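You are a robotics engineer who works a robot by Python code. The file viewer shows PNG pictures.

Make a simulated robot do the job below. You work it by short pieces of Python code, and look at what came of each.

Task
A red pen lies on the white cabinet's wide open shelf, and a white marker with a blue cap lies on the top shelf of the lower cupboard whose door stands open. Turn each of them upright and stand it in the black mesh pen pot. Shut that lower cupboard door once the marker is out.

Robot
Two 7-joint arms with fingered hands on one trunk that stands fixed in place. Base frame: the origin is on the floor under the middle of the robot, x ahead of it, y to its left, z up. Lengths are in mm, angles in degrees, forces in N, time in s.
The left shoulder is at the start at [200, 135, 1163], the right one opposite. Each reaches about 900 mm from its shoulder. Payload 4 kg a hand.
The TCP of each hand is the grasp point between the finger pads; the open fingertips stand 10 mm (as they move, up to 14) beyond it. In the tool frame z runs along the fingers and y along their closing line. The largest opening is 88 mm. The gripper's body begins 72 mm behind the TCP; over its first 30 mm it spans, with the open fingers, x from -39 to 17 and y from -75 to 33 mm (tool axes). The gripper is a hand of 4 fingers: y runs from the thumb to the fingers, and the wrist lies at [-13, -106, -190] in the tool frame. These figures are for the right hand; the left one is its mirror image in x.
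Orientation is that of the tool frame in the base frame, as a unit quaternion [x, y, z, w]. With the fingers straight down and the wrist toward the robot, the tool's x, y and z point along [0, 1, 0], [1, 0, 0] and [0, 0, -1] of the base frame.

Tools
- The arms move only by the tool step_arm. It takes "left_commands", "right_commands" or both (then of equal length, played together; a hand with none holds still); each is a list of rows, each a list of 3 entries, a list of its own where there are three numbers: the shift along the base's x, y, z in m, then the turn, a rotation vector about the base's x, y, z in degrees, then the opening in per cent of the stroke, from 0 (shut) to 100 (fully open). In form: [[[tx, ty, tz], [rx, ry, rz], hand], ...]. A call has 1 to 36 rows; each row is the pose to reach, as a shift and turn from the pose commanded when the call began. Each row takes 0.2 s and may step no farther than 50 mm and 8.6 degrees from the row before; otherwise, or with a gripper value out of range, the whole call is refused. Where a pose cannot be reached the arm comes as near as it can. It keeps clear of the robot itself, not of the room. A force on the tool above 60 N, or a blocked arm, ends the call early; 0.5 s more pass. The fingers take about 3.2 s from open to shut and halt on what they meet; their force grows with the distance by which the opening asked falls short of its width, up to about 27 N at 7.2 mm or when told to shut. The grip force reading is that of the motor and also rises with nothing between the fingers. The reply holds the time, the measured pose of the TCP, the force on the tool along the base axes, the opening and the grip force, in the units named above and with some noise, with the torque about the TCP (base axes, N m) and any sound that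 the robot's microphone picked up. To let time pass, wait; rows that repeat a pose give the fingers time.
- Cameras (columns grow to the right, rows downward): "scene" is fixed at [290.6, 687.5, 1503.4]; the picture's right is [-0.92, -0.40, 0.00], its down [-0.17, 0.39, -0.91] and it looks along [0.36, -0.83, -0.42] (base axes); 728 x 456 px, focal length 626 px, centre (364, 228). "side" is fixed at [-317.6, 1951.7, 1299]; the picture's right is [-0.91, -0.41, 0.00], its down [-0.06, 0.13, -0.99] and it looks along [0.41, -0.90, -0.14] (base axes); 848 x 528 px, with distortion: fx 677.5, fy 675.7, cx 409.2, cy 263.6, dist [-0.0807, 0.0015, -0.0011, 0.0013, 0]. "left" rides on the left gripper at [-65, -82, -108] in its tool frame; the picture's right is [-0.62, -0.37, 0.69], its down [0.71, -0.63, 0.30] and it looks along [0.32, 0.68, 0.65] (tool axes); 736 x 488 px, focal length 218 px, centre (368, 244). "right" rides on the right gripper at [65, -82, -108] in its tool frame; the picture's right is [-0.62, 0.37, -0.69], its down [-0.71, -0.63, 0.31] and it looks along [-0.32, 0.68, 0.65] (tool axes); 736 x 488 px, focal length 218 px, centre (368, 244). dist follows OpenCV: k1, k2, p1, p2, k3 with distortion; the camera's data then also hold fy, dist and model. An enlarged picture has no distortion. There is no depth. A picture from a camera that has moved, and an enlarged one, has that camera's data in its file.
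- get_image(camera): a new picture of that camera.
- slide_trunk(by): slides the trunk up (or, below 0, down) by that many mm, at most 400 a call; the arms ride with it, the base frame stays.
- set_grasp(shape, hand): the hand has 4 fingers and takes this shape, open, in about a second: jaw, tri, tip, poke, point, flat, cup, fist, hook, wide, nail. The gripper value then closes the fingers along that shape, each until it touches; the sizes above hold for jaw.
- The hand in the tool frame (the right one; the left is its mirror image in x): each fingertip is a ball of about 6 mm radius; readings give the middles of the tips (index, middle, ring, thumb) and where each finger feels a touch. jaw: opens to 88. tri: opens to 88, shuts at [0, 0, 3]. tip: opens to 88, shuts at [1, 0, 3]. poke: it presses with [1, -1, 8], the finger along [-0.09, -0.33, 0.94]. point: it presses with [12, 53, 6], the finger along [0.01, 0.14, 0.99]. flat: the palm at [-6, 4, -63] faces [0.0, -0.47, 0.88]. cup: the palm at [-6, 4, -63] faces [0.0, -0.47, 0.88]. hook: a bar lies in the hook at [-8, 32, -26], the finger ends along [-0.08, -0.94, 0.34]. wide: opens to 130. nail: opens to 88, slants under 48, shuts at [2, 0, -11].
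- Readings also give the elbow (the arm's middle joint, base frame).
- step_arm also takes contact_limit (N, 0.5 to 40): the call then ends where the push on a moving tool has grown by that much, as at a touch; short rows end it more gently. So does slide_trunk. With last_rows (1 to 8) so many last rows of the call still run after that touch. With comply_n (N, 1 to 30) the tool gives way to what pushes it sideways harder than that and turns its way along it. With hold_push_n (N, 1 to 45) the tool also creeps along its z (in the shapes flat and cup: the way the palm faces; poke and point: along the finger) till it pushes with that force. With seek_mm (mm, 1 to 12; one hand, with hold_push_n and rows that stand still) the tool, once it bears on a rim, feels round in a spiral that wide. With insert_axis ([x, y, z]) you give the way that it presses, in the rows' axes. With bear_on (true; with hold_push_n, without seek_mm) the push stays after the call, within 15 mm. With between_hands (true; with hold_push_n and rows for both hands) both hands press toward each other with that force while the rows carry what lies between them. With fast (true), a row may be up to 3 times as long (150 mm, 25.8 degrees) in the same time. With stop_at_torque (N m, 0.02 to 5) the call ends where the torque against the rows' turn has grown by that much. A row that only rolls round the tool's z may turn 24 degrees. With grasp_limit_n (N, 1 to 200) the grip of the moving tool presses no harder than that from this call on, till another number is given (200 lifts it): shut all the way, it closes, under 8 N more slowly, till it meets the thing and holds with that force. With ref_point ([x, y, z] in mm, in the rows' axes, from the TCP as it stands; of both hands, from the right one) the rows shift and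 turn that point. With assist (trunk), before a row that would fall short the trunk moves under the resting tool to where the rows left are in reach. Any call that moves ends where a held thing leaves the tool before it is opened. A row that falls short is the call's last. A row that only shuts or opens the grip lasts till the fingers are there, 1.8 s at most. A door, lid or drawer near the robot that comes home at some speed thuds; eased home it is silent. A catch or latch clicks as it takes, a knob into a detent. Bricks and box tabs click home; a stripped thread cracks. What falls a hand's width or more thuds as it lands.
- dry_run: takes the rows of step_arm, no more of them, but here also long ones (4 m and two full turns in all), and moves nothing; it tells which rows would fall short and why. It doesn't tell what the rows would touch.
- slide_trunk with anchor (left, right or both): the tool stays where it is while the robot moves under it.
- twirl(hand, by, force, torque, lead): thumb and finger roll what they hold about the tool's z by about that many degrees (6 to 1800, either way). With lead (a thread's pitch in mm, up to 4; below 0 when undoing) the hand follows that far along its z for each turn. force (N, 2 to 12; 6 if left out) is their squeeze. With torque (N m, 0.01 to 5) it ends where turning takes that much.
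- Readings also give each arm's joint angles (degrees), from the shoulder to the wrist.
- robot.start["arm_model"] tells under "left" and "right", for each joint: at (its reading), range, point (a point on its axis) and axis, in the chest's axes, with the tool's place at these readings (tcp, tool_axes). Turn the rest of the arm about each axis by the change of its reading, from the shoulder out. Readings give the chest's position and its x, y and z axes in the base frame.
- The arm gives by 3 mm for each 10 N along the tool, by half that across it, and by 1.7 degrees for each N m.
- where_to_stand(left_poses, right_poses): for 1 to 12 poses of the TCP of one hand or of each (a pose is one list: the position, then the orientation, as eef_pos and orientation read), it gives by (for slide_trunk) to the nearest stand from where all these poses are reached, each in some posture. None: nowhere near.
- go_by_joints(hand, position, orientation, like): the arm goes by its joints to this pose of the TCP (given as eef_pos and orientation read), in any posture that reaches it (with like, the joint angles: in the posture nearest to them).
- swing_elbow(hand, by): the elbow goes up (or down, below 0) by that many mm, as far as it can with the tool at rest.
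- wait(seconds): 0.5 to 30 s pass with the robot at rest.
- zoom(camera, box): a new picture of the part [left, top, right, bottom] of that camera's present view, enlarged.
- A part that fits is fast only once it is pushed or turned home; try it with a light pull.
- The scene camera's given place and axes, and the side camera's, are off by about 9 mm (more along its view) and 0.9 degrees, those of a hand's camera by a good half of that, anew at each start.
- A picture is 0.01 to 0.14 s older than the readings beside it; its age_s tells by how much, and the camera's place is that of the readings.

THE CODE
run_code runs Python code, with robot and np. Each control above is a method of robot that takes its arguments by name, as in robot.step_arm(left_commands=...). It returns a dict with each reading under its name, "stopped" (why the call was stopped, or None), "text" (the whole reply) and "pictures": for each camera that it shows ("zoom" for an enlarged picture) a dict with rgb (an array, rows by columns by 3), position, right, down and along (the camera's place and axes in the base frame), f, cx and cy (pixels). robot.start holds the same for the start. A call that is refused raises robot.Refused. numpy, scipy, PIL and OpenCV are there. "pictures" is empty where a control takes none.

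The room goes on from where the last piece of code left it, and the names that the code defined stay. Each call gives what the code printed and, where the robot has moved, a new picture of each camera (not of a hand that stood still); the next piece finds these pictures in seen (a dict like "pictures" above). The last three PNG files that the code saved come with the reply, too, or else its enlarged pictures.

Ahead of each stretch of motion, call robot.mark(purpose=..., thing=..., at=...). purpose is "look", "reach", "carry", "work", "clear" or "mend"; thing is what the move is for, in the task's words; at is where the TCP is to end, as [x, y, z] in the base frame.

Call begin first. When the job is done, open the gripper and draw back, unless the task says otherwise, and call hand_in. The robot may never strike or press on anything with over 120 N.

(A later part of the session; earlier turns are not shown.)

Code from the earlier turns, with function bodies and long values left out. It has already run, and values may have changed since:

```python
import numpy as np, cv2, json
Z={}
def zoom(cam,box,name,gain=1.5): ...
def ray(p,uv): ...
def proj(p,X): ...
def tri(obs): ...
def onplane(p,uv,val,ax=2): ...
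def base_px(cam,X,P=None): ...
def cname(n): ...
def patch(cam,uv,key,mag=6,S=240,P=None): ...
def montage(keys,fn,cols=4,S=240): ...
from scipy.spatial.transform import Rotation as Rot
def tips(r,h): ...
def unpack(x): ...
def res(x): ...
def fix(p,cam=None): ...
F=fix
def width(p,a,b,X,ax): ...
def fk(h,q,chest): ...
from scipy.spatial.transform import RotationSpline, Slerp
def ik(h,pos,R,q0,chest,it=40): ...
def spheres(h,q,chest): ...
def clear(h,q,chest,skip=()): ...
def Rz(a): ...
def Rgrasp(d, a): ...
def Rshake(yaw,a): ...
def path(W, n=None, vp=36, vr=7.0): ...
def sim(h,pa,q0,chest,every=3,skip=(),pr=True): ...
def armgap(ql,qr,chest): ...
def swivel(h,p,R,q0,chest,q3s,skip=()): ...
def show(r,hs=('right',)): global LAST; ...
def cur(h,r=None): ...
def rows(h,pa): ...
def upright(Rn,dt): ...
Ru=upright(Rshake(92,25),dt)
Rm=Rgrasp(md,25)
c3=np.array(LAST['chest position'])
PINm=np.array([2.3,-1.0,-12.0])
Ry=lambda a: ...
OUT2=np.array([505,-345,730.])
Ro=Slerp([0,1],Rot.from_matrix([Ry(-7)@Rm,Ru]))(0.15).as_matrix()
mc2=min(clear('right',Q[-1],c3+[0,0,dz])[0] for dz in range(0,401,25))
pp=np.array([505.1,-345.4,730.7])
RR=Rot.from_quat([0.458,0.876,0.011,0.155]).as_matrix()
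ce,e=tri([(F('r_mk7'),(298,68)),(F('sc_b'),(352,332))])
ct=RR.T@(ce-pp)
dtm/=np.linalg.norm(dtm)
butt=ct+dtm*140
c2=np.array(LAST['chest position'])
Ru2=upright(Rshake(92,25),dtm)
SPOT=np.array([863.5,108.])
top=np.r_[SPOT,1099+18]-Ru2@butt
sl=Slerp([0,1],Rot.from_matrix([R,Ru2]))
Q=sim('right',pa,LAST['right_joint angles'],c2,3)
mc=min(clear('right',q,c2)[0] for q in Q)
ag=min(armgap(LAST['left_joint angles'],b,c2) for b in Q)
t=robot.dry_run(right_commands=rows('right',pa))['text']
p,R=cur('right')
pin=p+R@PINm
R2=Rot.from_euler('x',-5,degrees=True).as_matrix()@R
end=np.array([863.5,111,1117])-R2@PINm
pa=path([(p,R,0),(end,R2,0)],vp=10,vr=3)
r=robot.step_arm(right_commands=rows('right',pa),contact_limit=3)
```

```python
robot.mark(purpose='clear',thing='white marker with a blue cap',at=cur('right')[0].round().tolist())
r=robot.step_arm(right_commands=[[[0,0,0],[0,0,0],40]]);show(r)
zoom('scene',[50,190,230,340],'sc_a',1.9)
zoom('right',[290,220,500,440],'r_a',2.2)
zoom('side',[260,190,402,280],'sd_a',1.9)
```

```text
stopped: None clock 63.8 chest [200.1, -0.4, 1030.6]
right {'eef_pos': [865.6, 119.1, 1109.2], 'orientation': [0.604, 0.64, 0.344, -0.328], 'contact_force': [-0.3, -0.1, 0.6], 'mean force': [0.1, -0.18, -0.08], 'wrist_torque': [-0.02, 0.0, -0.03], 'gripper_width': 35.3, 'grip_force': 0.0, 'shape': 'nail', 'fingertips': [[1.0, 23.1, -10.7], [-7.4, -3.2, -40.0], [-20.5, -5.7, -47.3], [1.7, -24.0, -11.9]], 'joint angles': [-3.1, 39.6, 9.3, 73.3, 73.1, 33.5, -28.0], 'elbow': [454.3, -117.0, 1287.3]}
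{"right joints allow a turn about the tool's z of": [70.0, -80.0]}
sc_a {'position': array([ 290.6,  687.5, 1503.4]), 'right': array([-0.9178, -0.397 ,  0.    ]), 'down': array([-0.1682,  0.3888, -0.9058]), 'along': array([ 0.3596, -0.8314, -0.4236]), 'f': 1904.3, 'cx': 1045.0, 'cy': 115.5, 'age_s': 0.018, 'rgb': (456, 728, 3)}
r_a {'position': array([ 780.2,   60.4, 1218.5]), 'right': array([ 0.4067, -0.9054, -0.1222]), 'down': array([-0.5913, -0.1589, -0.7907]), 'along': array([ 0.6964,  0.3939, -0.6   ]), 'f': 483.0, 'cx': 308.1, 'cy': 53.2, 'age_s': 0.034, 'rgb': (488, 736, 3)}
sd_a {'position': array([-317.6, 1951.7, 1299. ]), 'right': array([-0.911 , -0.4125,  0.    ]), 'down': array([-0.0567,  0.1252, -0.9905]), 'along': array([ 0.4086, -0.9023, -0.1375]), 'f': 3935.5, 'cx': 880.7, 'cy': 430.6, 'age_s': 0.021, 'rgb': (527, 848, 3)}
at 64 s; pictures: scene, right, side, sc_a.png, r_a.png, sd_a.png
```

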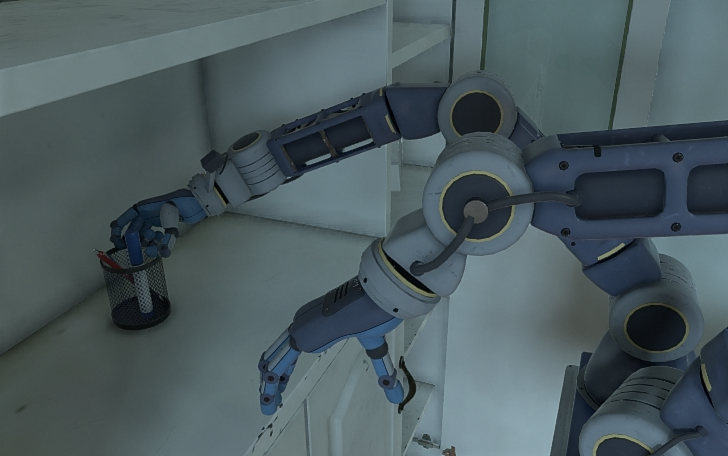

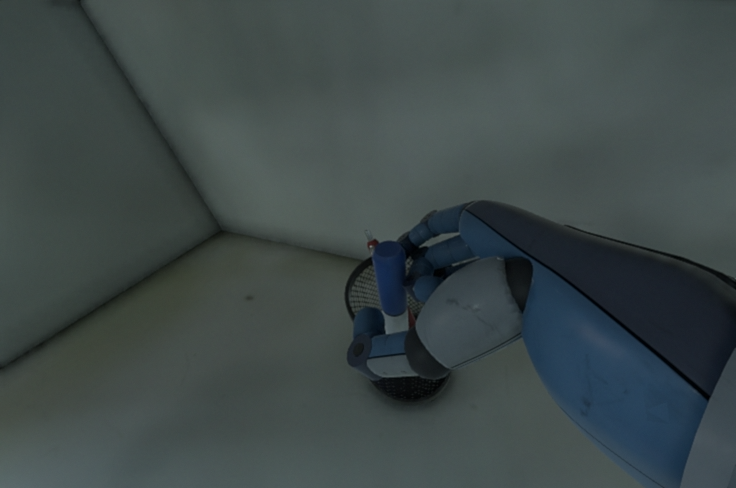

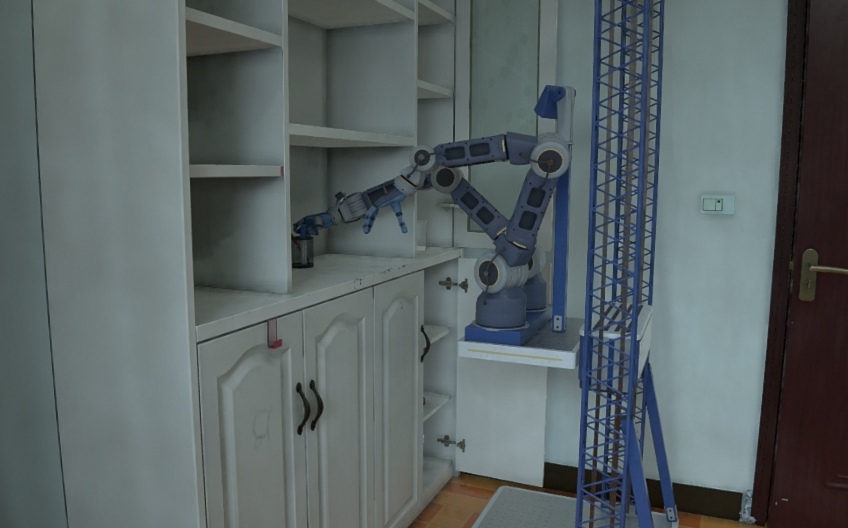

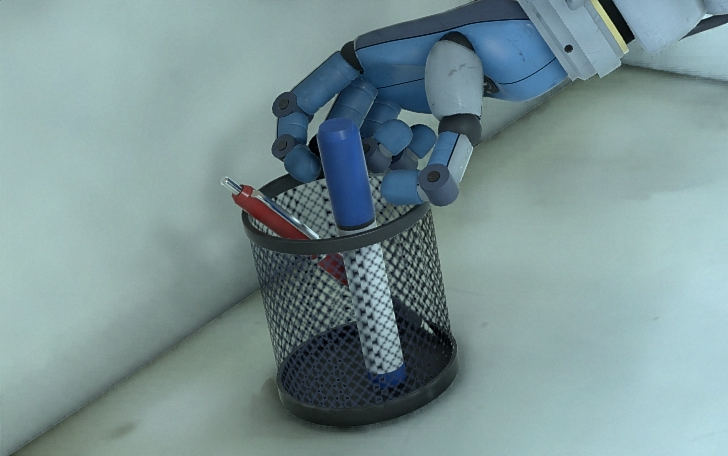

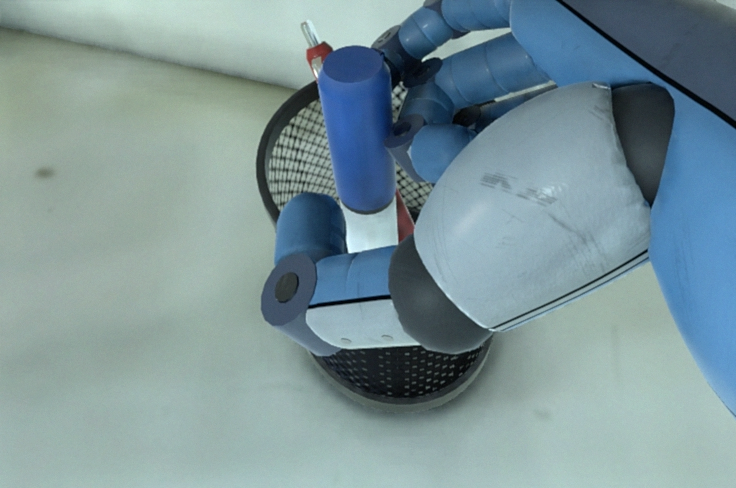

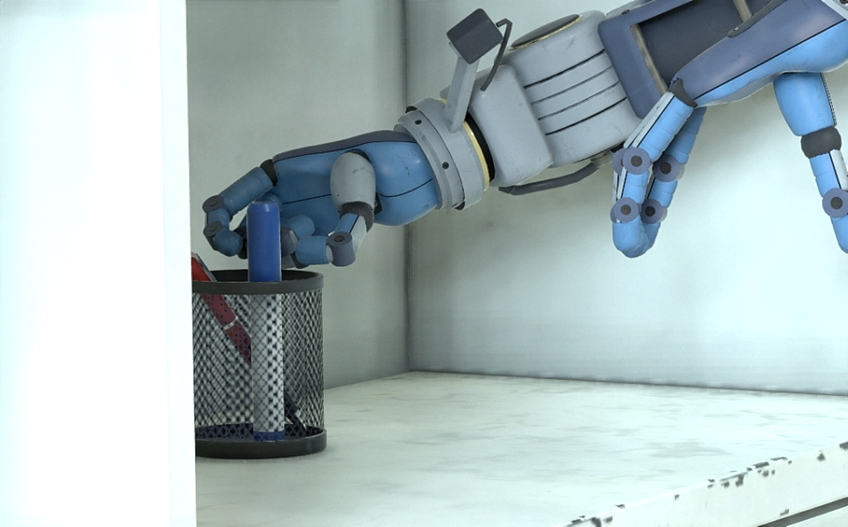

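```python
H=np.array([602.,-645.]);TH0=88.5
def door_pose(th,rad,z,yaw,pitch,tip=np.array([4.4,49,1.8]),gap=0):
    t=np.radians(th);e=np.array([-np.sin(t),np.cos(t)]);n=np.array([-np.cos(t),-np.sin(t)])
    Rr=Rshake(yaw,pitch);return np.r_[H+rad*e+(6.5+gap)*n,z]-Rr@tip,Rr
p,R=cur('right');q0=LAST['right_joint angles'];c2=np.array(LAST['chest position'])
def trial(dz,z,y0,y1,p0,p1,r1):
    print('==',dz,z,y0,y1,p0,p1,r1)
    a,Ra=door_pose(TH0,415,z,y0,p0,gap=6)
    W=[(p,R,40),(p-R[:,2]*55+[0,0,8],R,40),([690,10,1150],Rshake(75,38),60),([520,-200,1135],Rshake(52,42),80),([380,-450,(1130+z-dz)/2],Rshake(28,p0),100),(a+[0,30,-dz],Ra,100)]
    Q=sim('right',path(W),q0,c2,5)
    arc=[(*door_pose(TH0*(1-u),355+(r1-355)*u,z,y0+(y1-y0)*u,p0+(p1-p0)*u),100) for u in np.linspace(0,1,25)]
    sim('right',arc,Q[-1],c2+[0,0,dz],4,skip=('door',))
trial(0,900,8,35,45,45,280)
trial(-250,880,8,25,45,45,355)
```

```text
== 0 900 8 35 45 45 280
0 [ 866.  110. 1117.] [ -3.  39.   8.  72.  72.  35. -26.] err 0.0 elb [ 455. -117. 1286.] [(15, 'pot', 'palm'), (76, 'back', 'palm')]
5 [ 760.   33. 1150.] [  4.  16.   9. 102.  81.  30. -34.] err 0.0 elb [ 334. -139. 1367.] [(92, 'ushelf', 'fore'), (94, 'divider', 'wrist')]
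10 [ 614.  -61. 1147.] [  9. -12.   4. 133.  82.  22. -31.] err 0.0 elb [ 161. -126. 1391.] [(112, 'divider', 'palm'), (139, 'rsec', 'palm')]
15 [ 515. -208. 1134.] [ 22. -24. -13. 143.  68.  32. -32.] err 0.0 elb [  88.  -98. 1374.] [(112, 'divider', 'palm'), (119, 'rsec', 'palm')]
20 [ 441. -357. 1074.] [ 28. -12. -42. 143.  73.  42. -59.] err 0.0 elb [ 143. -133. 1389.] [(184, 'counter', 'palm'), (203, 'rsec', 'palm')]
25 [ 345. -481.  992.] [ 45.  21. -57. 137.  90.  69. -84.] err 0.0 elb [ 281. -261. 1361.] [(87, 'door', 'palm'), (90, 'udoor', 'palm')]
30 [ 206. -558.  914.] [ 72.  45. -52. 126.  98.  85. -92.] err 0.0 elb [ 253. -400. 1272.] [(39, 'door', 'palm'), (69, 'wall', 'palm')]
32 [ 176. -569.  898.] [ 77.  48. -51. 123. 100.  87. -92.] err 0.2 elb [ 235. -419. 1253.] [(60, 'wall', 'palm'), (67, 'door', 'palm')]
0 [ 236. -594.  898.] [ 69.  47. -49. 123. 106.  81. -88.] err 0.0 elb [ 273. -407. 1259.] [(35, 'wall', 'palm'), (57, 'udoor', 'palm')]
4 [ 256. -509.  898.] [  66.   42.  -51.  137.  102.   83. -100.] err 0.0 elb [ 278. -384. 1282.] [(95, 'udoor', 'palm'), (117, 'wall', 'palm')]
8 [ 297. -435.  898.] [  60.   38.  -52.  147.  102.   83. -110.] err 21.6 elb [ 293. -358. 1301.] [(137, 'udoor', 'palm'), (170, 'wall', 'palm')]
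12 [ 354. -378.  898.] [  49.   32.  -50.  147.  108.   78. -114.] err 97.7 elb [ 316. -311. 1326.] [(124, 'udoor', 'palm'), (167, 'wall', 'palm')]
16 [ 421. -341.  898.] [  33.   25.  -44.  147.  123.   71. -113.] err 139.3 elb [ 333. -254. 1346.] [(137, 'counter', 'palm'), (141, 'udoor', 'palm')]
20 [ 493. -324.  898.] [  23.   26.  -35.  147.  135.   66. -109.] err 100.8 elb [ 364. -227. 1341.] [(57, 'counter', 'palm'), (107, 'rsec', 'palm')]
24 [ 564. -327.  898.] [  18.   30.  -30.  147.  138.   60. -103.] err 3.3 elb [ 391. -216. 1327.] [(38, 'counter', 'palm'), (99, 'cdoors', 'cam')]
== -250 880 8 25 45 45 355
0 [ 866.  111. 1117.] [ -3.  39.   8.  72.  72.  35. -26.] err 0.3 elb [ 455. -116. 1287.] [(15, 'pot', 'palm'), (76, 'back', 'palm')]
5 [ 763.   33. 1150.] [  4.  17.   9. 101.  80.  30. -33.] err 0.0 elb [ 337. -139. 1366.] [(91, 'ushelf', 'fore'), (94, 'divider', 'wrist')]
10 [ 618.  -56. 1146.] [  9. -11.   5. 132.  84.  22. -32.] err 0.0 elb [ 166. -127. 1392.] [(116, 'divider', 'palm'), (143, 'rsec', 'palm')]
15 [ 520. -201. 1135.] [ 22. -24. -12. 143.  69.  32. -32.] err 0.0 elb [  89.  -99. 1375.] [(106, 'divider', 'palm'), (115, 'rsec', 'palm')]
20 [ 441. -357. 1131.] [ 32. -19. -34. 136.  60.  43. -40.] err 0.0 elb [ 115. -106. 1383.] [(202, 'rsec', 'palm'), (205, 'udoor', 'palm')]
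25 [ 332. -491. 1129.] [ 40.  -4. -55. 124.  64.  56. -49.] err 0.0 elb [ 177. -156. 1392.] [(81, 'udoor', 'palm'), (128, 'wall', 'palm')]
30 [ 187. -565. 1128.] [ 61.  17. -65. 111.  75.  79. -57.] err 0.0 elb [ 228. -259. 1370.] [(63, 'wall', 'palm'), (70, 'udoor', 'palm')]
31 [ 176. -569. 1128.] [ 63.  19. -65. 110.  75.  81. -57.] err 0.2 elb [ 227. -267. 1368.] [(60, 'wall', 'palm'), (79, 'udoor', 'palm')]
0 [ 236. -594.  878.] [ 55.  18. -64. 110.  78.  73. -53.] err 0.1 elb [ 246. -259. 1118.] [(35, 'wall', 'palm'), (75, 'udoor', 'palm')]
4 [ 246. -505.  878.] [ 41.  -6. -67. 124.  61.  56. -49.] err 0.1 elb [ 160. -146. 1141.] [(114, 'udoor', 'palm'), (122, 'wall', 'palm')]
8 [ 279. -421.  878.] [ 50. -25. -46. 137.  47.  43. -35.] err 0.0 elb [  93.  -52. 1117.] [(179, 'udoor', 'palm'), (203, 'wall', 'palm')]
12 [ 332. -350.  878.] [ 56. -36. -28. 146.  45.  39. -24.] err 0.0 elb [  81.    9. 1092.] [(243, 'udoor', 'palm'), (273, 'wall', 'palm')]
16 [ 401. -294.  878.] [ 56. -40.  -8. 147.  51.  32. -13.] err 31.6 elb [  78.   32. 1079.] [(207, 'counter', 'palm'), (223, 'cdoors', 'palm')]
20 [ 483. -260.  878.] [ 51. -34.   9. 147.  61.  21.  -7.] err 10.1 elb [  94.    2. 1100.] [(127, 'counter', 'palm'), (131, 'cdoors', 'palm')]
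24 [ 571. -247.  878.] [ 46. -20.  19. 140.  67.  10.  -6.] err 0.0 elb [ 143.  -60. 1131.] [(44, 'cdoors', 'palm'), (51, 'counter', 'palm')]
at 64 s; pictures: none, as the robot has not moved
```

```python
def trial(dz,z,ys,ps,r1,xs):
    print('==',dz,z,ys,ps,r1)
    a,Ra=door_pose(TH0,412,z,ys[0],ps[0],gap=6)
    W=[(p,R,40),(p-R[:,2]*55+[0,0,8],R,40),([700,0,1160],Rshake(65,42),60),([540,-190,1190],Rshake(40,48),80),(xs,Rshake(20,ps[0]),100)]
    Q=sim('right',path(W),q0,c2,4)
    cc=c2+[0,0,dz]
    Q=sim('right',path([(np.array(xs)+[0,0,dz],W[-1][1],100),(a+[10,55,0],Ra,100),(a,Ra,100)]),Q[-1],cc,5)
    f=lambda v,u:np.polyval(np.polyfit([0,.5,1],v,2),u)
    arc=[(*door_pose(TH0*(1-u),355+(r1-355)*u,z,f(ys,u),f(ps,u)),100) for u in np.linspace(0,1,25)]
    sim('right',arc,Q[-1],cc,3,skip=('door',))
trial(-330,900,[10,18,28],[50,55,48],340,[400,-400,1230])
trial(-400,870,[10,18,28],[45,48,45],355,[400,-400,1270])
```

```text
== -330 900 [10, 18, 28] [50, 55, 48] 340
0 [ 866.  110. 1117.] [ -3.  39.   8.  72.  72.  35. -26.] err 0.0 elb [ 455. -117. 1286.] [(15, 'pot', 'palm'), (76, 'back', 'palm')]
4 [ 797.   35. 1155.] [  1.  21.   6.  94.  74.  29. -26.] err 0.0 elb [ 360. -134. 1356.] [(74, 'ushelf', 'fore'), (96, 'pot', 'palm')]
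8 [ 669.  -25. 1164.] [  2.  -5.   9. 121.  32.   9.  26.] err 0.1 elb [ 201. -129. 1393.] [(103, 'ushelf', 'cam'), (142, 'divider', 'wrist')]
12 [ 579. -136. 1181.] [ 15. -23.   6. 131.  20.  19.  36.] err 0.0 elb [  96. -103. 1377.] [(78, 'divider', 'palm'), (100, 'rsec', 'palm')]
16 [ 496. -251. 1201.] [ 20. -33. -11. 132.  16.  29.  28.] err 0.0 elb [  43.  -86. 1354.] [(143, 'divider', 'palm'), (148, 'rsec', 'palm')]
20 [ 418. -370. 1224.] [ 24. -32. -28. 125.  12.  37.  21.] err 0.0 elb [  40.  -85. 1353.] [(203, 'udoor', 'palm'), (234, 'rsec', 'palm')]
22 [ 400. -400. 1230.] [ 23. -31. -32. 121.  11.  39.  19.] err 0.2 elb [  45.  -90. 1356.] [(174, 'udoor', 'palm'), (221, 'wall', 'palm')]
0 [ 389. -402.  900.] [ 24. -32. -33. 122.  11.  39.  18.] err 0.2 elb [  40.  -87. 1023.] [(150, 'door', 'palm'), (184, 'udoor', 'palm')]
5 [ 250. -460.  899.] [ 23. -38. -53. 114.   6.  49.   8.] err 0.0 elb [   1.  -83. 1000.] [(96, 'door', 'palm'), (134, 'udoor', 'palm')]
10 [ 178. -588.  899.] [ -5. -36. -85.  92.   4.  54.   1.] err 0.0 elb [  -5. -190.  996.] [(39, 'wall', 'palm'), (58, 'door', 'palm')]
11 [ 177. -599.  899.] [ -8. -36. -87.  89.   3.  55.   2.] err 0.0 elb [  -5. -201.  994.] [(29, 'wall', 'palm'), (59, 'door', 'palm')]
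0 [ 234. -595.  899.] [ -9. -32. -85.  94.   5.  49.   5.] err 0.0 elb [  19. -200. 1009.] [(33, 'wall', 'palm'), (51, 'udoor', 'palm')]
3 [ 241. -528.  899.] [ 10. -31. -67. 105.   6.  49.   4.] err 0.0 elb [  21. -138. 1017.] [(80, 'udoor', 'palm'), (99, 'wall', 'palm')]
6 [ 261. -464.  899.] [ 24. -35. -50. 114.   5.  49.   8.] err 0.0 elb [  18.  -86. 1011.] [(129, 'udoor', 'palm'), (162, 'wall', 'palm')]
9 [ 293. -406.  899.] [ 32. -38. -36. 120.   4.  49.  14.] err 0.0 elb [  16.  -47. 1002.] [(182, 'udoor', 'palm'), (219, 'wall', 'palm')]
12 [ 335. -355.  899.] [ 36. -41. -24. 125.   6.  48.  20.] err 0.0 elb [ 19. -24. 995.] [(229, 'udoor', 'palm'), (268, 'wall', 'palm')]
15 [ 386. -315.  899.] [ 37. -41. -14. 128.   8.  45.  27.] err 0.0 elb [ 28. -17. 998.] [(217, 'counter', 'palm'), (235, 'cdoors', 'cam')]
18 [ 443. -286.  899.] [ 37. -37.  -5. 128.  11.  40.  33.] err 0.0 elb [  46.  -26. 1011.] [(160, 'counter', 'palm'), (172, 'cdoors', 'palm')]
21 [ 505. -268.  899.] [ 35. -30.   1. 126.  14.  34.  36.] err 0.0 elb [  77.  -47. 1031.] [(99, 'counter', 'palm'), (109, 'cdoors', 'palm')]
24 [ 569. -264.  898.] [ 33. -22.   4. 122.  17.  28.  37.] err 0.0 elb [ 117.  -79. 1050.] [(38, 'counter', 'palm'), (51, 'cdoors', 'palm')]
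== -400 870 [10, 18, 28] [45, 48, 45] 355
0 [ 866.  111. 1117.] [ -3.  39.   8.  72.  72.  35. -26.] err 0.3 elb [ 455. -117. 1287.] [(15, 'pot', 'palm'), (76, 'back', 'palm')]
4 [ 801.   36. 1155.] [  1.  22.   6.  93.  74.  30. -26.] err 0.0 elb [ 366. -134. 1353.] [(73, 'ushelf', 'fore'), (93, 'pot', 'palm')]
8 [ 676.  -19. 1163.] [ -1.  -4.   7. 120.  37.   9.  20.] err 0.1 elb [ 211. -130. 1393.] [(101, 'ushelf', 'cam'), (142, 'divider', 'wrist')]
12 [ 587. -124. 1178.] [ 15. -22.   8. 131.  20.  18.  37.] err 0.0 elb [ 105. -104. 1380.] [(79, 'divider', 'palm'), (104, 'rsec', 'palm')]
16 [ 507. -235. 1202.] [ 18. -32.  -9. 132.  17.  28.  29.] err 0.0 elb [  44.  -91. 1356.] [(130, 'divider', 'palm'), (136, 'rsec', 'palm')]
20 [ 433. -345. 1244.] [ 21. -34. -26. 124.  14.  38.  23.] err 0.0 elb [  30.  -86. 1348.] [(219, 'rsec', 'palm'), (225, 'udoor', 'palm')]
23 [ 400. -400. 1270.] [ 21. -32. -34. 116.  13.  42.  21.] err 0.2 elb [  38.  -94. 1353.] [(173, 'udoor', 'palm'), (220, 'wall', 'palm')]
0 [ 389. -402.  870.] [ 22. -33. -34. 116.  13.  43.  21.] err 0.2 elb [ 33. -91. 950.] [(148, 'door', 'palm'), (196, 'udoor', 'palm')]
5 [ 250. -460.  869.] [ 21. -38. -52. 109.   8.  53.  11.] err 0.0 elb [ -4. -89. 928.] [(95, 'door', 'palm'), (151, 'udoor', 'palm')]
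10 [ 178. -588.  868.] [ -7. -37. -84.  85.   5.  59.   6.] err 0.0 elb [  -9. -197.  922.] [(39, 'wall', 'palm'), (62, 'door', 'palm')]
11 [ 177. -599.  868.] [-10. -37. -86.  83.   4.  60.   6.] err 0.0 elb [  -8. -208.  919.] [(28, 'wall', 'palm'), (62, 'door', 'palm')]
0 [ 234. -595.  868.] [-10. -33. -83.  88.   6.  53.   9.] err 0.0 elb [  13. -205.  934.] [(33, 'wall', 'palm'), (82, 'udoor', 'palm')]
3 [ 240. -527.  868.] [  8. -33. -67.  99.   8.  53.   8.] err 0.0 elb [  10. -143.  940.] [(99, 'wall', 'palm'), (106, 'udoor', 'palm')]
6 [ 258. -462.  868.] [ 21. -36. -52. 108.   8.  53.  11.] err 0.0 elb [  6. -91. 935.] [(148, 'udoor', 'palm'), (163, 'wall', 'palm')]
9 [ 289. -402.  868.] [ 30. -40. -38. 115.   8.  53.  16.] err 0.0 elb [  4. -51. 925.] [(198, 'udoor', 'palm'), (221, 'wall', 'palm')]
12 [ 330. -350.  868.] [ 34. -43. -26. 121.   9.  51.  22.] err 0.0 elb [  7. -25. 918.] [(244, 'udoor', 'palm'), (272, 'wall', 'palm')]
15 [ 381. -307.  868.] [ 36. -43. -16. 123.  12.  48.  28.] err 0.0 elb [ 16. -16. 921.] [(232, 'counter', 'palm'), (243, 'cdoors', 'palm')]
18 [ 439. -275.  868.] [ 36. -39.  -6. 124.  15.  44.  34.] err 0.0 elb [ 35. -22. 934.] [(174, 'counter', 'palm'), (177, 'cdoors', 'palm')]
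21 [ 503. -255.  868.] [ 35. -32.   1. 122.  17.  38.  38.] err 0.0 elb [ 67. -40. 955.] [(110, 'cdoors', 'palm'), (114, 'counter', 'palm')]
24 [ 569. -249.  868.] [ 35. -23.   7. 117.  18.  32.  40.] err 0.0 elb [110. -69. 976.] [(45, 'cdoors', 'palm'), (58, 'counter', 'palm')]
at 64 s; pictures: none, as the robot has not moved
```

```python
print('mast',onplane(F('sd_b'),(590,250),0,1),onplane(F('sd_b'),(470,190),0,1),onplane(F('sd_b'),(520,226),0,1),'platform',[onplane(F('sd_door'),uv,965) for uv in [(345,138),(565,155)]])
def trial2(dz,z,ys,ps,rs,pr=False,xs=None):
    a,Ra=door_pose(TH0,412,z,ys[0],ps[0],gap=6)
    xs=a+[15,75,-dz]
    W=[(p,R,40),(p-R[:,2]*55+[0,0,8],R,40),([700,10,1150],Rshake(82,42),60),([545,-190,1150],Rshake(64,48),70),([390,-400,(1150+xs[2])/2],Rshake(45,ps[0]),80),(xs,Rshake(ys[0]+4,ps[0]),80)]
    pa=path(W);Q=sim('right',pa,q0,c2,4,pr=pr)
    cc=c2+[0,0,dz]
    f=lambda v,u:np.polyval(np.polyfit([0,.5,1],v,2),u)
    arc=[(a,Ra,100)]+[(*door_pose(TH0*(1-u),f(rs,u),z,f(ys,u),f(ps,u)),100) for u in np.linspace(0,1,19)]
    Q2=np.array(sim('right',arc,Q[-1],cc,3,skip=('door',),pr=pr))
    E=np.array([fk('right',q,cc)[2][3] for q in Q2]);E1=np.array([fk('right',q,cc)[2][3] for q in Q]);Q=np.array(Q)
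    print(dz,z,ys,ps,rs,'| way q4',Q[:,3].max().round(),'q6',np.abs(Q[:,5]).min().round(),'mast',np.hypot(E1[:,0]-40,E1[:,1]).min().round(),'| arc q4',Q2[:,3].max().round(),'q6',np.abs(Q2[:,5]).min().round(),np.abs(Q2[:,5]).max().round(),'mast',np.hypot(E[:,0]-40,E[:,1]).min().round(),'travel',np.abs(np.diff(Q2,axis=0)).sum().round())
    return pa
for dz in [-200,-260,-320]:
  for ps in [[45,45,40],[50,58,55]]:
    for ys,rs in [([20,45,50],[355,335,300]),([20,50,60],[355,300,270])]:
        trial2(dz,880,ys,ps,rs)
```

```text
mast [  61.6   -0.  1051. ] [ 150.2    0.  1090.5] [ 112.7    0.  1065.9] platform [array([314.1, 175. , 965. ]), array([-17.2, 174.5, 965. ])]
-200 880 [20, 45, 50] [45, 45, 40] [355, 335, 300] | way q4 134.0 q6 29.0 mast 135.0 | arc q4 142.0 q6 47.0 96.0 mast 157.0 travel 359.0
-200 880 [20, 50, 60] [45, 45, 40] [355, 300, 270] | way q4 134.0 q6 29.0 mast 135.0 | arc q4 132.0 q6 67.0 96.0 mast 246.0 travel 265.0
-200 880 [20, 45, 50] [50, 58, 55] [355, 335, 300] | way q4 134.0 q6 29.0 mast 133.0 | arc q4 141.0 q6 31.0 91.0 mast 113.0 travel 403.0
-200 880 [20, 50, 60] [50, 58, 55] [355, 300, 270] | way q4 134.0 q6 29.0 mast 133.0 | arc q4 132.0 q6 48.0 91.0 mast 178.0 travel 317.0
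-260 880 [20, 45, 50] [45, 45, 40] [355, 335, 300] | way q4 134.0 q6 29.0 mast 133.0 | arc q4 135.0 q6 45.0 99.0 mast 116.0 travel 373.0
-260 880 [20, 50, 60] [45, 45, 40] [355, 300, 270] | way q4 134.0 q6 29.0 mast 133.0 | arc q4 125.0 q6 65.0 99.0 mast 190.0 travel 286.0
-260 880 [20, 45, 50] [50, 58, 55] [355, 335, 300] | way q4 133.0 q6 29.0 mast 132.0 | arc q4 133.0 q6 36.0 94.0 mast 89.0 travel 403.0
-260 880 [20, 50, 60] [50, 58, 55] [355, 300, 270] | way q4 133.0 q6 29.0 mast 132.0 | arc q4 125.0 q6 51.0 94.0 mast 146.0 travel 325.0
-320 880 [20, 45, 50] [45, 45, 40] [355, 335, 300] | way q4 133.0 q6 29.0 mast 132.0 | arc q4 126.0 q6 48.0 102.0 mast 98.0 travel 378.0
-320 880 [20, 50, 60] [45, 45, 40] [355, 300, 270] | way q4 133.0 q6 29.0 mast 132.0 | arc q4 117.0 q6 66.0 102.0 mast 161.0 travel 301.0
-320 880 [20, 45, 50] [50, 58, 55] [355, 335, 300] | way q4 133.0 q6 29.0 mast 129.0 | arc q4 123.0 q6 43.0 98.0 mast 80.0 travel 397.0
-320 880 [20, 50, 60] [50, 58, 55] [355, 300, 270] | way q4 133.0 q6 29.0 mast 129.0 | arc q4 116.0 q6 56.0 98.0 mast 133.0 travel 332.0
at 64 s; pictures: none, as the robot has not moved
```

```python
for dz in [0,-120]:
  for ps in [[45,45,40],[50,58,55]]:
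    for ys,rs in [([20,50,60],[355,300,270]),([20,62,62],[355,285,250]),([25,70,65],[355,300,260])]:
        trial2(dz,925,ys,ps,rs)
```

```text
0 925 [20, 50, 60] [45, 45, 40] [355, 300, 270] | way q4 138.0 q6 29.0 mast 137.0 | arc q4 140.0 q6 74.0 92.0 mast 425.0 travel 232.0
0 925 [20, 62, 62] [45, 45, 40] [355, 285, 250] | way q4 138.0 q6 29.0 mast 137.0 | arc q4 129.0 q6 76.0 93.0 mast 447.0 travel 214.0
0 925 [25, 70, 65] [45, 45, 40] [355, 300, 260] | way q4 138.0 q6 29.0 mast 137.0 | arc q4 127.0 q6 77.0 96.0 mast 451.0 travel 231.0
0 925 [20, 50, 60] [50, 58, 55] [355, 300, 270] | way q4 138.0 q6 29.0 mast 136.0 | arc q4 144.0 q6 58.0 87.0 mast 375.0 travel 258.0
0 925 [20, 62, 62] [50, 58, 55] [355, 285, 250] | way q4 138.0 q6 29.0 mast 136.0 | arc q4 134.0 q6 61.0 87.0 mast 406.0 travel 236.0
0 925 [25, 70, 65] [50, 58, 55] [355, 300, 260] | way q4 138.0 q6 29.0 mast 135.0 | arc q4 132.0 q6 62.0 90.0 mast 409.0 travel 254.0
-120 925 [20, 50, 60] [45, 45, 40] [355, 300, 270] | way q4 135.0 q6 29.0 mast 136.0 | arc q4 135.0 q6 69.0 95.0 mast 288.0 travel 253.0
-120 925 [20, 62, 62] [45, 45, 40] [355, 285, 250] | way q4 135.0 q6 29.0 mast 136.0 | arc q4 124.0 q6 73.0 95.0 mast 350.0 travel 225.0
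-120 925 [25, 70, 65] [45, 45, 40] [355, 300, 260] | way q4 135.0 q6 29.0 mast 135.0 | arc q4 122.0 q6 75.0 101.0 mast 358.0 travel 245.0
-120 925 [20, 50, 60] [50, 58, 55] [355, 300, 270] | way q4 134.0 q6 29.0 mast 134.0 | arc q4 136.0 q6 49.0 90.0 mast 212.0 travel 303.0
-120 925 [20, 62, 62] [50, 58, 55] [355, 285, 250] | way q4 134.0 q6 29.0 mast 134.0 | arc q4 127.0 q6 57.0 90.0 mast 290.0 travel 251.0
-120 925 [25, 70, 65] [50, 58, 55] [355, 300, 260] | way q4 134.0 q6 29.0 mast 133.0 | arc q4 125.0 q6 58.0 94.0 mast 300.0 travel 270.0
at 64 s; pictures: none, as the robot has not moved
```

```python
YS,PS,RS,ZD=[20,60,60],[45,48,45],[355,287,258],922
pa=trial2(0,ZD,YS,PS,RS,pr=True)
t=robot.dry_run(right_commands=rows('right',pa))['text'];print(len(pa),t)
Q=sim('right',pa,q0,c2,pr=False);mc=min(clear('right',q,c2,skip=('pot',))[0] for q in Q);print(mc,[x[0].round().tolist() for x in pa[:5]])
assert t.startswith('every row') and mc[0]>30
robot.mark(purpose='reach',thing='lower cupboard door',at=pa[-1][0].round().tolist())
r=robot.step_arm(right_commands=rows('right',pa),grasp_limit_n=200);show(r)
assert r['stopped'] is None
r=robot.set_grasp(shape='jaw',hand='right');show(r);print(tips(r,'right'))
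zoom('scene',[50,190,230,340],'sc_a',1.9)
```

```text
0 [ 866.  111. 1117.] [ -3.  39.   8.  72.  72.  35. -26.] err 0.3 elb [ 455. -116. 1287.] [(15, 'pot', 'palm'), (76, 'back', 'palm')]
4 [ 797.   40. 1149.] [  3.  24.   7.  90.  72.  36. -29.] err 0.0 elb [ 377. -139. 1346.] [(74, 'ushelf', 'fore'), (85, 'pot', 'palm')]
8 [ 670.  -15. 1150.] [  5.   1.   4. 118.  70.  29. -27.] err 0.0 elb [ 239. -135. 1391.] [(106, 'divider', 'wrist'), (114, 'ushelf', 'wrist')]
12 [ 587. -128. 1150.] [ 13. -14.  -5. 130.  62.  34. -27.] err 0.0 elb [ 150. -127. 1390.] [(62, 'divider', 'palm'), (87, 'rsec', 'palm')]
16 [ 508. -243. 1139.] [ 22. -19. -21. 135.  58.  43. -36.] err 0.0 elb [ 115. -115. 1383.] [(109, 'divider', 'palm'), (115, 'rsec', 'palm')]
20 [ 438. -347. 1075.] [ 27.  -8. -45. 138.  66.  54. -63.] err 0.0 elb [ 167. -148. 1392.] [(177, 'counter', 'palm'), (193, 'rsec', 'palm')]
24 [ 350. -434. 1010.] [ 44.  18. -58. 135.  76.  76. -86.] err 0.0 elb [ 271. -248. 1368.] [(128, 'udoor', 'palm'), (129, 'door', 'palm')]
28 [ 242. -501.  950.] [ 67.  38. -55. 127.  82.  89. -96.] err 0.0 elb [ 264. -367. 1302.] [(48, 'door', 'palm'), (70, 'udoor', 'palm')]
31 [ 184. -527.  920.] [ 77.  46. -53. 121.  85.  93. -98.] err 0.2 elb [ 231. -409. 1266.] [(61, 'door', 'palm'), (90, 'wall', 'palm')]
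0 [ 169. -602.  920.] [ 80.  51. -50. 108.  91.  92. -87.] err 0.0 elb [ 223. -430. 1241.] [(18, 'wall', 'palm'), (83, 'udoor', 'palm')]
3 [ 241. -546.  920.] [ 70.  46. -51. 117.  86.  91. -96.] err 0.0 elb [ 266. -404. 1265.] [(43, 'udoor', 'palm'), (67, 'wall', 'palm')]
6 [ 280. -483.  920.] [  63.   42.  -51.  124.   77.   90. -105.] err 0.0 elb [ 290. -380. 1282.] [(88, 'udoor', 'palm'), (123, 'wall', 'wrist')]
9 [ 333. -436.  920.] [  54.   39.  -49.  129.   75.   87. -108.] err 0.0 elb [ 319. -349. 1298.] [(103, 'udoor', 'wrist'), (142, 'wall', 'wrist')]
12 [ 394. -402.  920.] [  44.   36.  -47.  132.   78.   82. -106.] err 0.0 elb [ 344. -315. 1310.] [(112, 'udoor', 'wrist'), (159, 'wall', 'wrist')]
15 [ 460. -380.  920.] [  36.   34.  -43.  133.   85.   77. -102.] err 0.0 elb [ 366. -287. 1315.] [(110, 'counter', 'palm'), (129, 'udoor', 'wrist')]
18 [ 528. -368.  920.] [ 29.  34. -39. 131.  95.  72. -95.] err 0.0 elb [ 386. -264. 1314.] [(45, 'counter', 'palm'), (102, 'rsec', 'palm')]
19 [ 551. -366.  920.] [ 27.  34. -37. 130.  99.  70. -93.] err 0.0 elb [ 392. -257. 1312.] [(25, 'counter', 'palm'), (83, 'rsec', 'palm')]
0 922 [20, 60, 60] [45, 48, 45] [355, 287, 258] | way q4 138.0 q6 29.0 mast 138.0 | arc q4 133.0 q6 70.0 92.0 mast 434.0 travel 227.0
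32 every row is in reach
right fingertips at the last pose, as now bent (base frame): [[186.0, -552.0, 928.0], [151.0, -539.0, 943.0], [136.0, -543.0, 938.0], [166.0, -510.0, 929.0]]
(46, 'door', 'palm') [[866.0, 111.0, 1117.0], [866.0, 94.0, 1134.0], [862.0, 64.0, 1148.0], [831.0, 49.0, 1149.0], [797.0, 40.0, 1149.0]]
stopped: None clock 70.6 chest [199.5, -0.9, 1030.7]
right {'eef_pos': [182.2, -529.3, 919.7], 'orientation': [0.905, 0.193, 0.37, -0.082], 'contact_force': [-0.3, 0.1, 1.1], 'wrist_torque': [0.02, -0.04, 0.0], 'gripper_width': 69.4, 'grip_force': 0.1, 'shape': 'nail', 'fingertips': [[-0.3, 41.5, 2.1], [-7.4, -3.2, -40.0], [-21.0, -5.8, -45.4], [0.1, -41.7, 0.6]], 'joint angles': [78.8, 45.0, -50.7, 120.3, 84.1, 90.8, -97.7], 'elbow': [225.4, -403.6, 1273.1]}
{"right joints allow a turn about the tool's z of": [230.0, -130.0]}
stopped: None clock 71.5 chest [199.5, -0.9, 1030.7]
right {'eef_pos': [181.3, -528.7, 919.6], 'orientation': [0.905, 0.193, 0.369, -0.081], 'contact_force': [-0.2, 0.3, -0.4], 'wrist_torque': [-0.01, -0.01, 0.0], 'gripper_width': 79.9, 'grip_force': 0.1, 'shape': 'jaw', 'fingertips': [[5.1, 47.3, 3.0], [-8.9, 46.3, 2.6], [-22.5, 43.9, 2.2], [-0.2, -50.3, 0.5]], 'joint angles': [78.8, 44.9, -50.8, 120.3, 84.0, 90.8, -97.7], 'elbow': [226.6, -407.8, 1272.7]}
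[[ 205.91148793 -569.50520603  920.82874846]
 [ 196.10742305 -572.76644992  911.3206151 ]
 [ 185.99116393 -574.63454789  902.09827747]
 [ 160.88925201 -482.72501672  919.31315761]]
sc_a {'position': array([ 290.6,  687.5, 1503.4]), 'right': array([-0.9178, -0.397 ,  0.    ]), 'down': array([-0.1682,  0.3888, -0.9058]), 'along': array([ 0.3596, -0.8314, -0.4236]), 'f': 1904.3, 'cx': 1045.0, 'cy': 115.5, 'age_s': 0.02, 'rgb': (456, 728, 3)}
at 72 s; pictures: scene, right, side, sc_a.png
```

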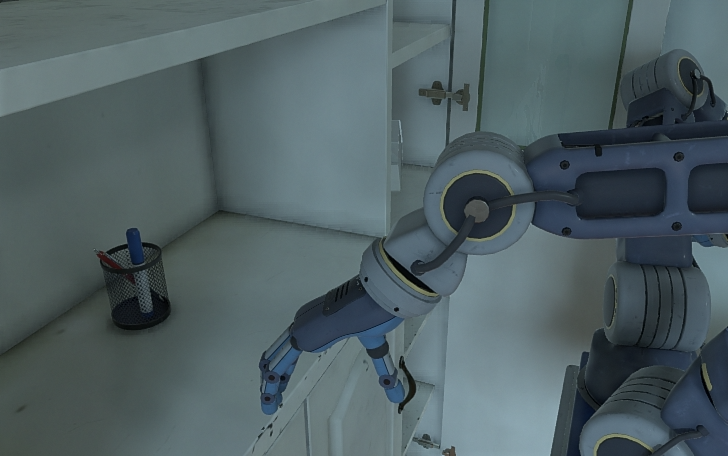

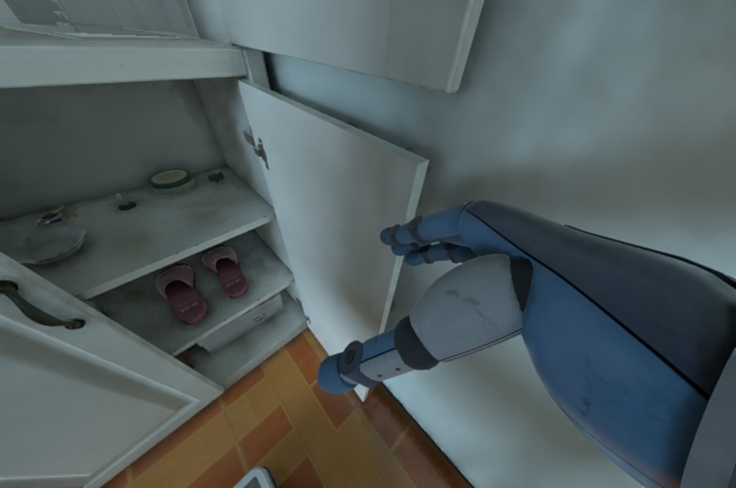

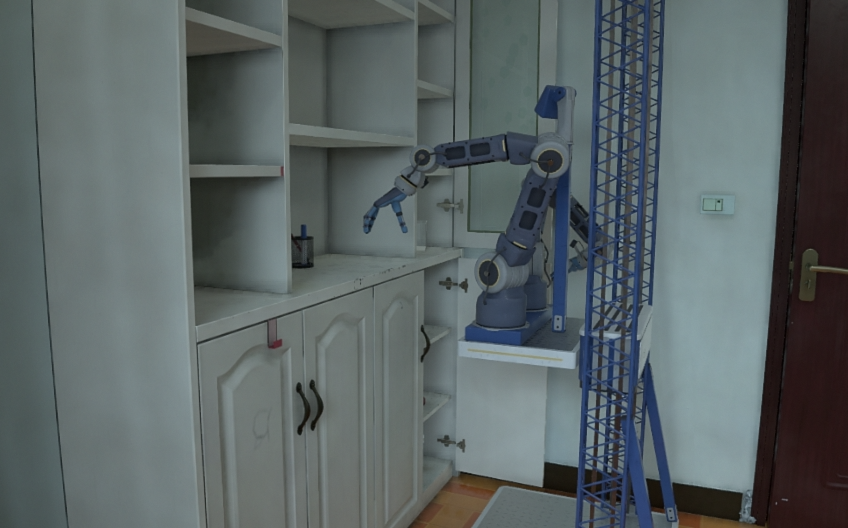

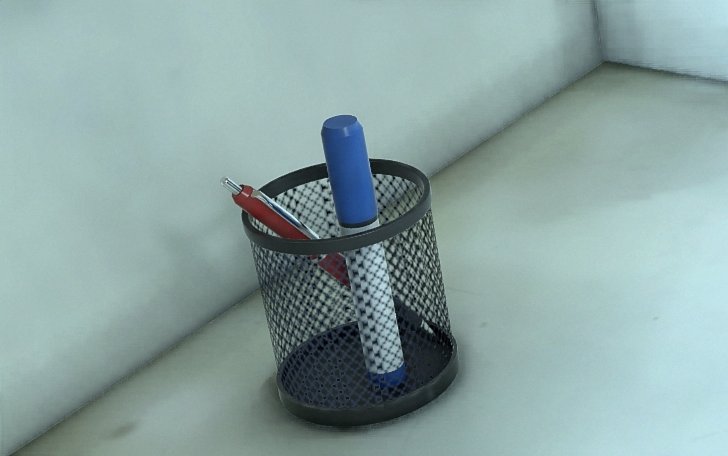

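```python
Z['r_full4']=seen['right'];f4=F('r_full4')
print('door top corners',[onplane(f4,uv,962) for uv in [(417,163),(429,159),(238,81)]])
print('upper door',[onplane(f4,uv,1008) for uv in [(447,92),(458,89)]])
print('baseboard top',[onplane(f4,uv,100) for uv in [(383,385),(474,487)]],[onplane(F('sd_door'),uv,-690,1) for uv in [(510,452),(560,461)]])
print('baseboard bottom',[onplane(f4,uv,0) for uv in [(375,390),(462,487)]])
zoom('right',[330,340,520,488],'r_wall',2.5)
zoom('right',[330,70,520,270],'r_edge',2.0)
```

```text
door top corners [array([ 220.9, -613.8,  962. ]), array([ 219.4, -628.2,  962. ]), array([ 585.2, -622.4,  962. ])]
upper door [array([ 217.9, -625.9, 1008. ]), array([ 220.1, -644.5, 1008. ])]
baseboard top [array([ 201.2, -693.4,  100. ]), array([-158.7, -699.7,  100. ])] [array([ 226. , -690. ,  124.1]), array([ 116.6, -690. ,  123.4])]
baseboard bottom [array([ 219.1, -681.3,    0. ]), array([-162. , -696.2,    0. ])]
r_wall {'position': array([ 121.5, -465.8, 1043.3]), 'right': array([-0.6963, -0.7154,  0.0575]), 'down': array([-0.5313,  0.46  , -0.7114]), 'along': array([ 0.4825, -0.526 , -0.7004]), 'f': 718.0, 'cx': 180.1, 'cy': -316.5, 'age_s': 0.037, 'rgb': (488, 736, 3)}
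r_edge {'position': array([ 121.5, -465.8, 1043.3]), 'right': array([-0.6964, -0.7153,  0.0575]), 'down': array([-0.5313,  0.4601, -0.7114]), 'along': array([ 0.4824, -0.526 , -0.7004]), 'f': 531.3, 'cx': 228.9, 'cy': 424.6, 'age_s': 0.043, 'rgb': (488, 736, 3)}
at 75 s; pictures: r_wall.png, r_edge.png
```

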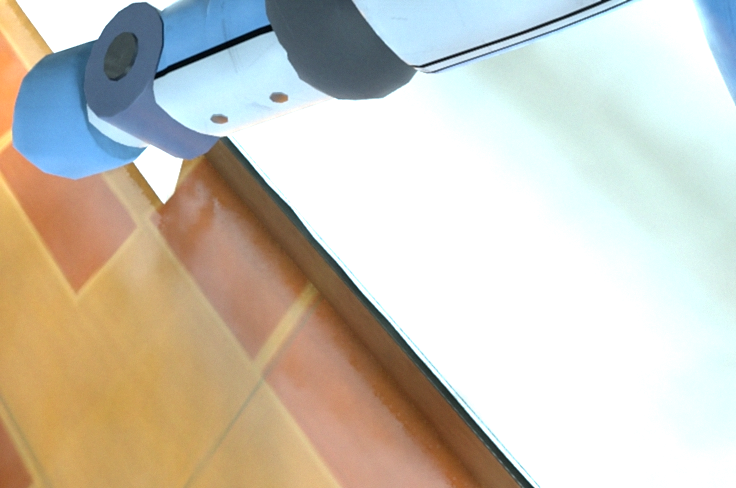

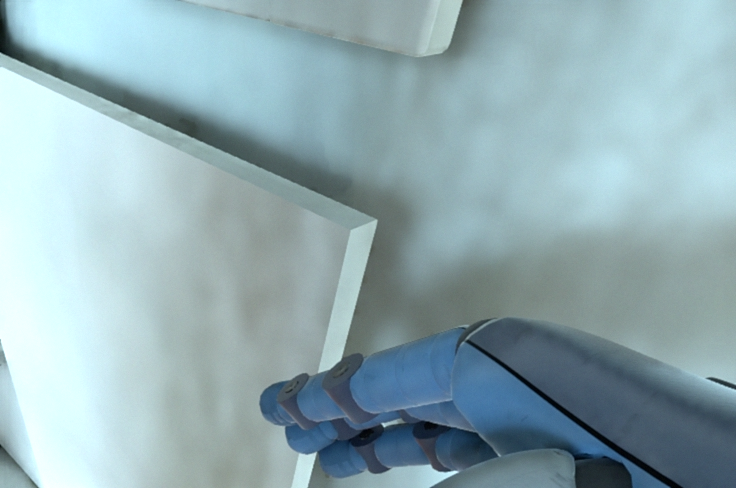

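```python
print(tri([(F('r_edge'),(377,220)),(F('sc_edge'),(380,221))]),tri([(F('r_edge'),(351,231)),(F('sc_edge'),(378,231))]))
p,R=cur('right');c2=np.array(LAST['chest position'])
a0,_=door_pose(TH0,412,ZD,20,45,gap=-8);a1,Ra=door_pose(TH0,398,ZD,20,45,gap=6);a2,_=door_pose(TH0,352,ZD,20,45,gap=5)
pa=path([(p,R,100),(a0,Ra,100),(a1,Ra,100),(a2,Ra,100)],vp=16)
Q=sim('right',pa,LAST['right_joint angles'],c2,3)
print([(x+Rr@np.array([4.4,49,1.8])).round().tolist() for x,Rr,g in pa])
robot.mark(purpose='reach',thing='lower cupboard door',at=a2.round().tolist())
r=robot.step_arm(right_commands=rows('right',pa));show(r);print(tips(r,'right'))
```

```text
(array([ 223.6, -636.2,  958.8]), [1.3, 1.3]) (array([ 224.2, -621.8,  958.9]), [1.6, 1.6])
0 [ 179. -533.  920.] [ 79.  45. -51. 120.  84.  91. -97.] err 0.0 elb [ 223. -408. 1269.] [(62, 'door', 'palm'), (84, 'wall', 'palm')]
3 [ 170. -570.  920.] [ 80.  47. -49. 114.  88.  91. -92.] err 0.0 elb [ 218. -418. 1257.] [(50, 'wall', 'palm'), (63, 'door', 'palm')]
6 [ 186. -603.  920.] [ 79.  49. -48. 109.  91.  89. -87.] err 0.2 elb [ 227. -422. 1251.] [(17, 'wall', 'palm'), (47, 'door', 'palm')]
9 [ 224. -603.  920.] [ 74.  47. -47. 112.  93.  85. -86.] err 0.1 elb [ 249. -413. 1259.] [(9, 'door', 'palm'), (17, 'wall', 'palm')]
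10 [ 229. -603.  920.] [ 73.  47. -47. 113.  94.  85. -86.] err 0.0 elb [ 252. -411. 1260.] [(5, 'door', 'palm'), (17, 'wall', 'palm')]
[[203.0, -576.0, 921.0], [199.0, -585.0, 921.0], [194.0, -599.0, 922.0], [192.0, -614.0, 922.0], [190.0, -628.0, 922.0], [195.0, -641.0, 922.0], [207.0, -647.0, 922.0], [221.0, -647.0, 922.0], [236.0, -647.0, 922.0], [245.0, -647.0, 922.0], [250.0, -647.0, 922.0]]
stopped: None clock 78.5 chest [199.6, -0.9, 1031.1]
right {'eef_pos': [229.3, -602.7, 920.2], 'orientation': [0.909, 0.162, 0.378, -0.069], 'contact_force': [0.0, -0.1, -0.4], 'wrist_torque': [-0.04, -0.02, -0.02], 'gripper_width': 81.7, 'grip_force': 0.0, 'shape': 'jaw', 'fingertips': [[4.1, 47.9, 3.0], [-8.8, 50.5, 3.9], [-23.1, 50.2, 0.0], [-0.2, -50.3, 0.5]], 'joint angles': [73.2, 47.4, -47.7, 112.3, 93.8, 85.9, -85.6], 'elbow': [257.0, -412.6, 1256.6]}
{"right joints allow a turn about the tool's z of": [200.0, -160.0]}
[[ 250.61074057 -645.89313597  920.85218213]
 [ 243.57297759 -651.23466211  911.05840907]
 [ 231.41276343 -655.38500675  903.66288131]
 [ 212.06496716 -555.44309907  919.85509763]]
at 79 s; pictures: scene, right, side
```

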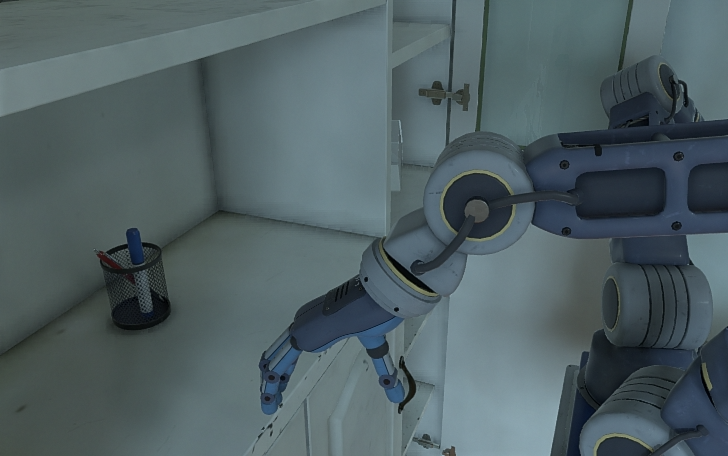

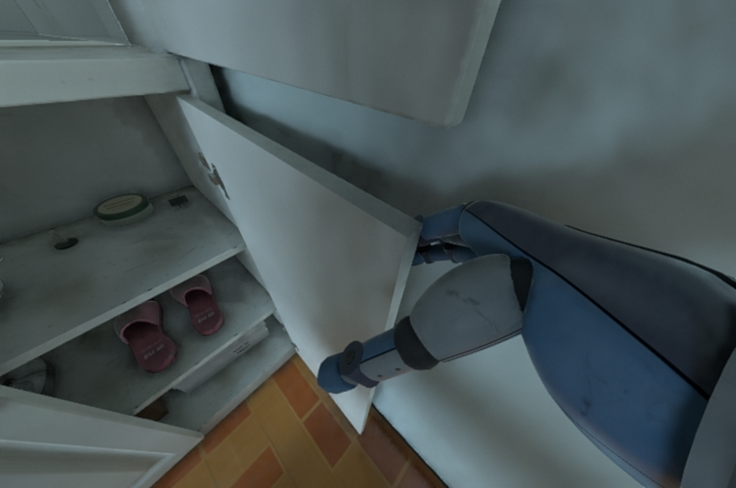

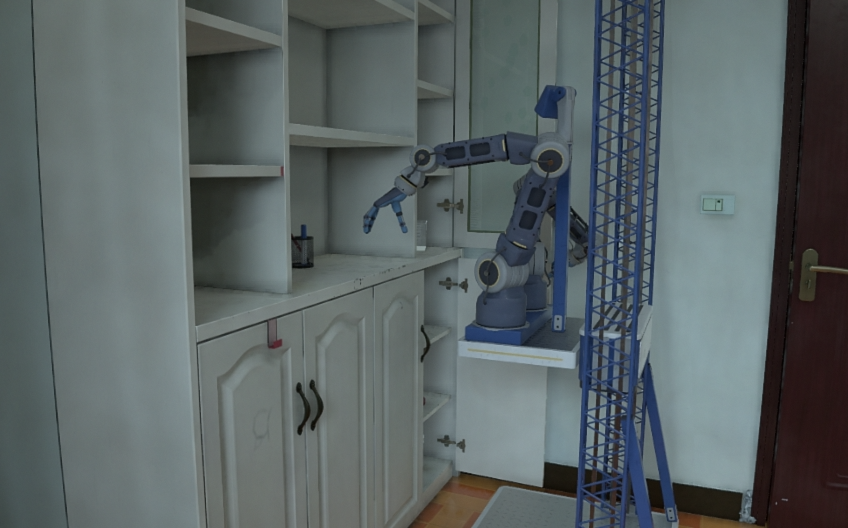

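```python
fq=lambda v,u:np.polyval(np.polyfit([0,.5,1],v,2),u)
def arcpose(th):
    u=1-th/TH0;return (*door_pose(th,fq([352,290,258],u),ZD,fq(YS,u),fq(PS,u)),100)
n=30;w=np.minimum(1,np.minimum(np.arange(1,n+1)/5,np.arange(n,0,-1)/6));uu=np.cumsum(w)/w.sum()
pa=[arcpose(89.2+(7-89.2)*u) for u in uu]
Q=sim('right',pa,LAST['right_joint angles'],c2,5,skip=('door',))
t=robot.dry_run(right_commands=rows('right',pa+[arcpose(0)]))['text'];print(t)
assert t.startswith('every row')
robot.mark(purpose='work',thing='lower cupboard door',at=arcpose(0)[0].round().tolist())
r=robot.step_arm(right_commands=rows('right',pa));show(r);print(tips(r,'right'))
```

```text
0 [ 229. -598.  920.] [ 73.  47. -48. 114.  94.  85. -87.] err 0.1 elb [ 255. -410. 1260.] [(22, 'wall', 'palm'), (37, 'udoor', 'palm')]
5 [ 246. -535.  920.] [ 70.  44. -49. 118.  83.  89. -97.] err 0.0 elb [ 263. -399. 1272.] [(49, 'udoor', 'palm'), (76, 'wall', 'palm')]
10 [ 290. -469.  920.] [  63.   40.  -49.  125.   75.   88. -106.] err 0.0 elb [ 289. -372. 1291.] [(94, 'udoor', 'wrist'), (130, 'wall', 'wrist')]
15 [ 351. -421.  920.] [  52.   36.  -46.  131.   75.   83. -108.] err 0.0 elb [ 319. -336. 1308.] [(108, 'udoor', 'wrist'), (150, 'wall', 'wrist')]
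20 [ 421. -388.  920.] [  42.   33.  -42.  133.   80.   78. -105.] err 0.0 elb [ 345. -303. 1317.] [(122, 'udoor', 'wrist'), (149, 'counter', 'palm')]
25 [ 493. -371.  920.] [ 34.  33. -38. 132.  89.  73. -99.] err 0.3 elb [ 367. -277. 1319.] [(78, 'counter', 'palm'), (132, 'rsec', 'palm')]
29 [ 518. -368.  920.] [ 32.  33. -36. 131.  93.  71. -96.] err 0.0 elb [ 375. -270. 1318.] [(54, 'counter', 'palm'), (110, 'rsec', 'palm')]
every row is in reach
right fingertips at the last pose, as now bent (base frame): [[596.0, -385.0, 921.0], [593.0, -394.0, 911.0], [587.0, -405.0, 904.0], [509.0, -340.0, 919.0]]
stopped: None clock 87.5 chest [199.9, -0.7, 1030.7]
right {'eef_pos': [519.9, -368.1, 919.7], 'orientation': [0.793, 0.482, 0.32, -0.193], 'contact_force': [0.7, 0.3, -0.4], 'wrist_torque': [0.01, -0.03, -0.03], 'gripper_width': 81.6, 'grip_force': 0.1, 'shape': 'jaw', 'fingertips': [[4.1, 47.9, 3.0], [-8.8, 50.5, 3.9], [-23.1, 50.2, 0.0], [-0.2, -50.3, 0.5]], 'joint angles': [32.4, 32.8, -35.7, 131.7, 93.0, 70.8, -96.8], 'elbow': [375.1, -270.7, 1321.1]}
{"right joints allow a turn about the tool's z of": [230.0, -210.0], 'heard': 'click'}
[[ 564.72005412 -385.72823479  920.49251955]
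 [ 563.04475501 -394.63617267  910.91013907]
 [ 556.79113049 -406.05046911  903.81112386]
 [ 475.36607449 -344.71781476  919.08121764]]
at 88 s; pictures: scene, right, side
```

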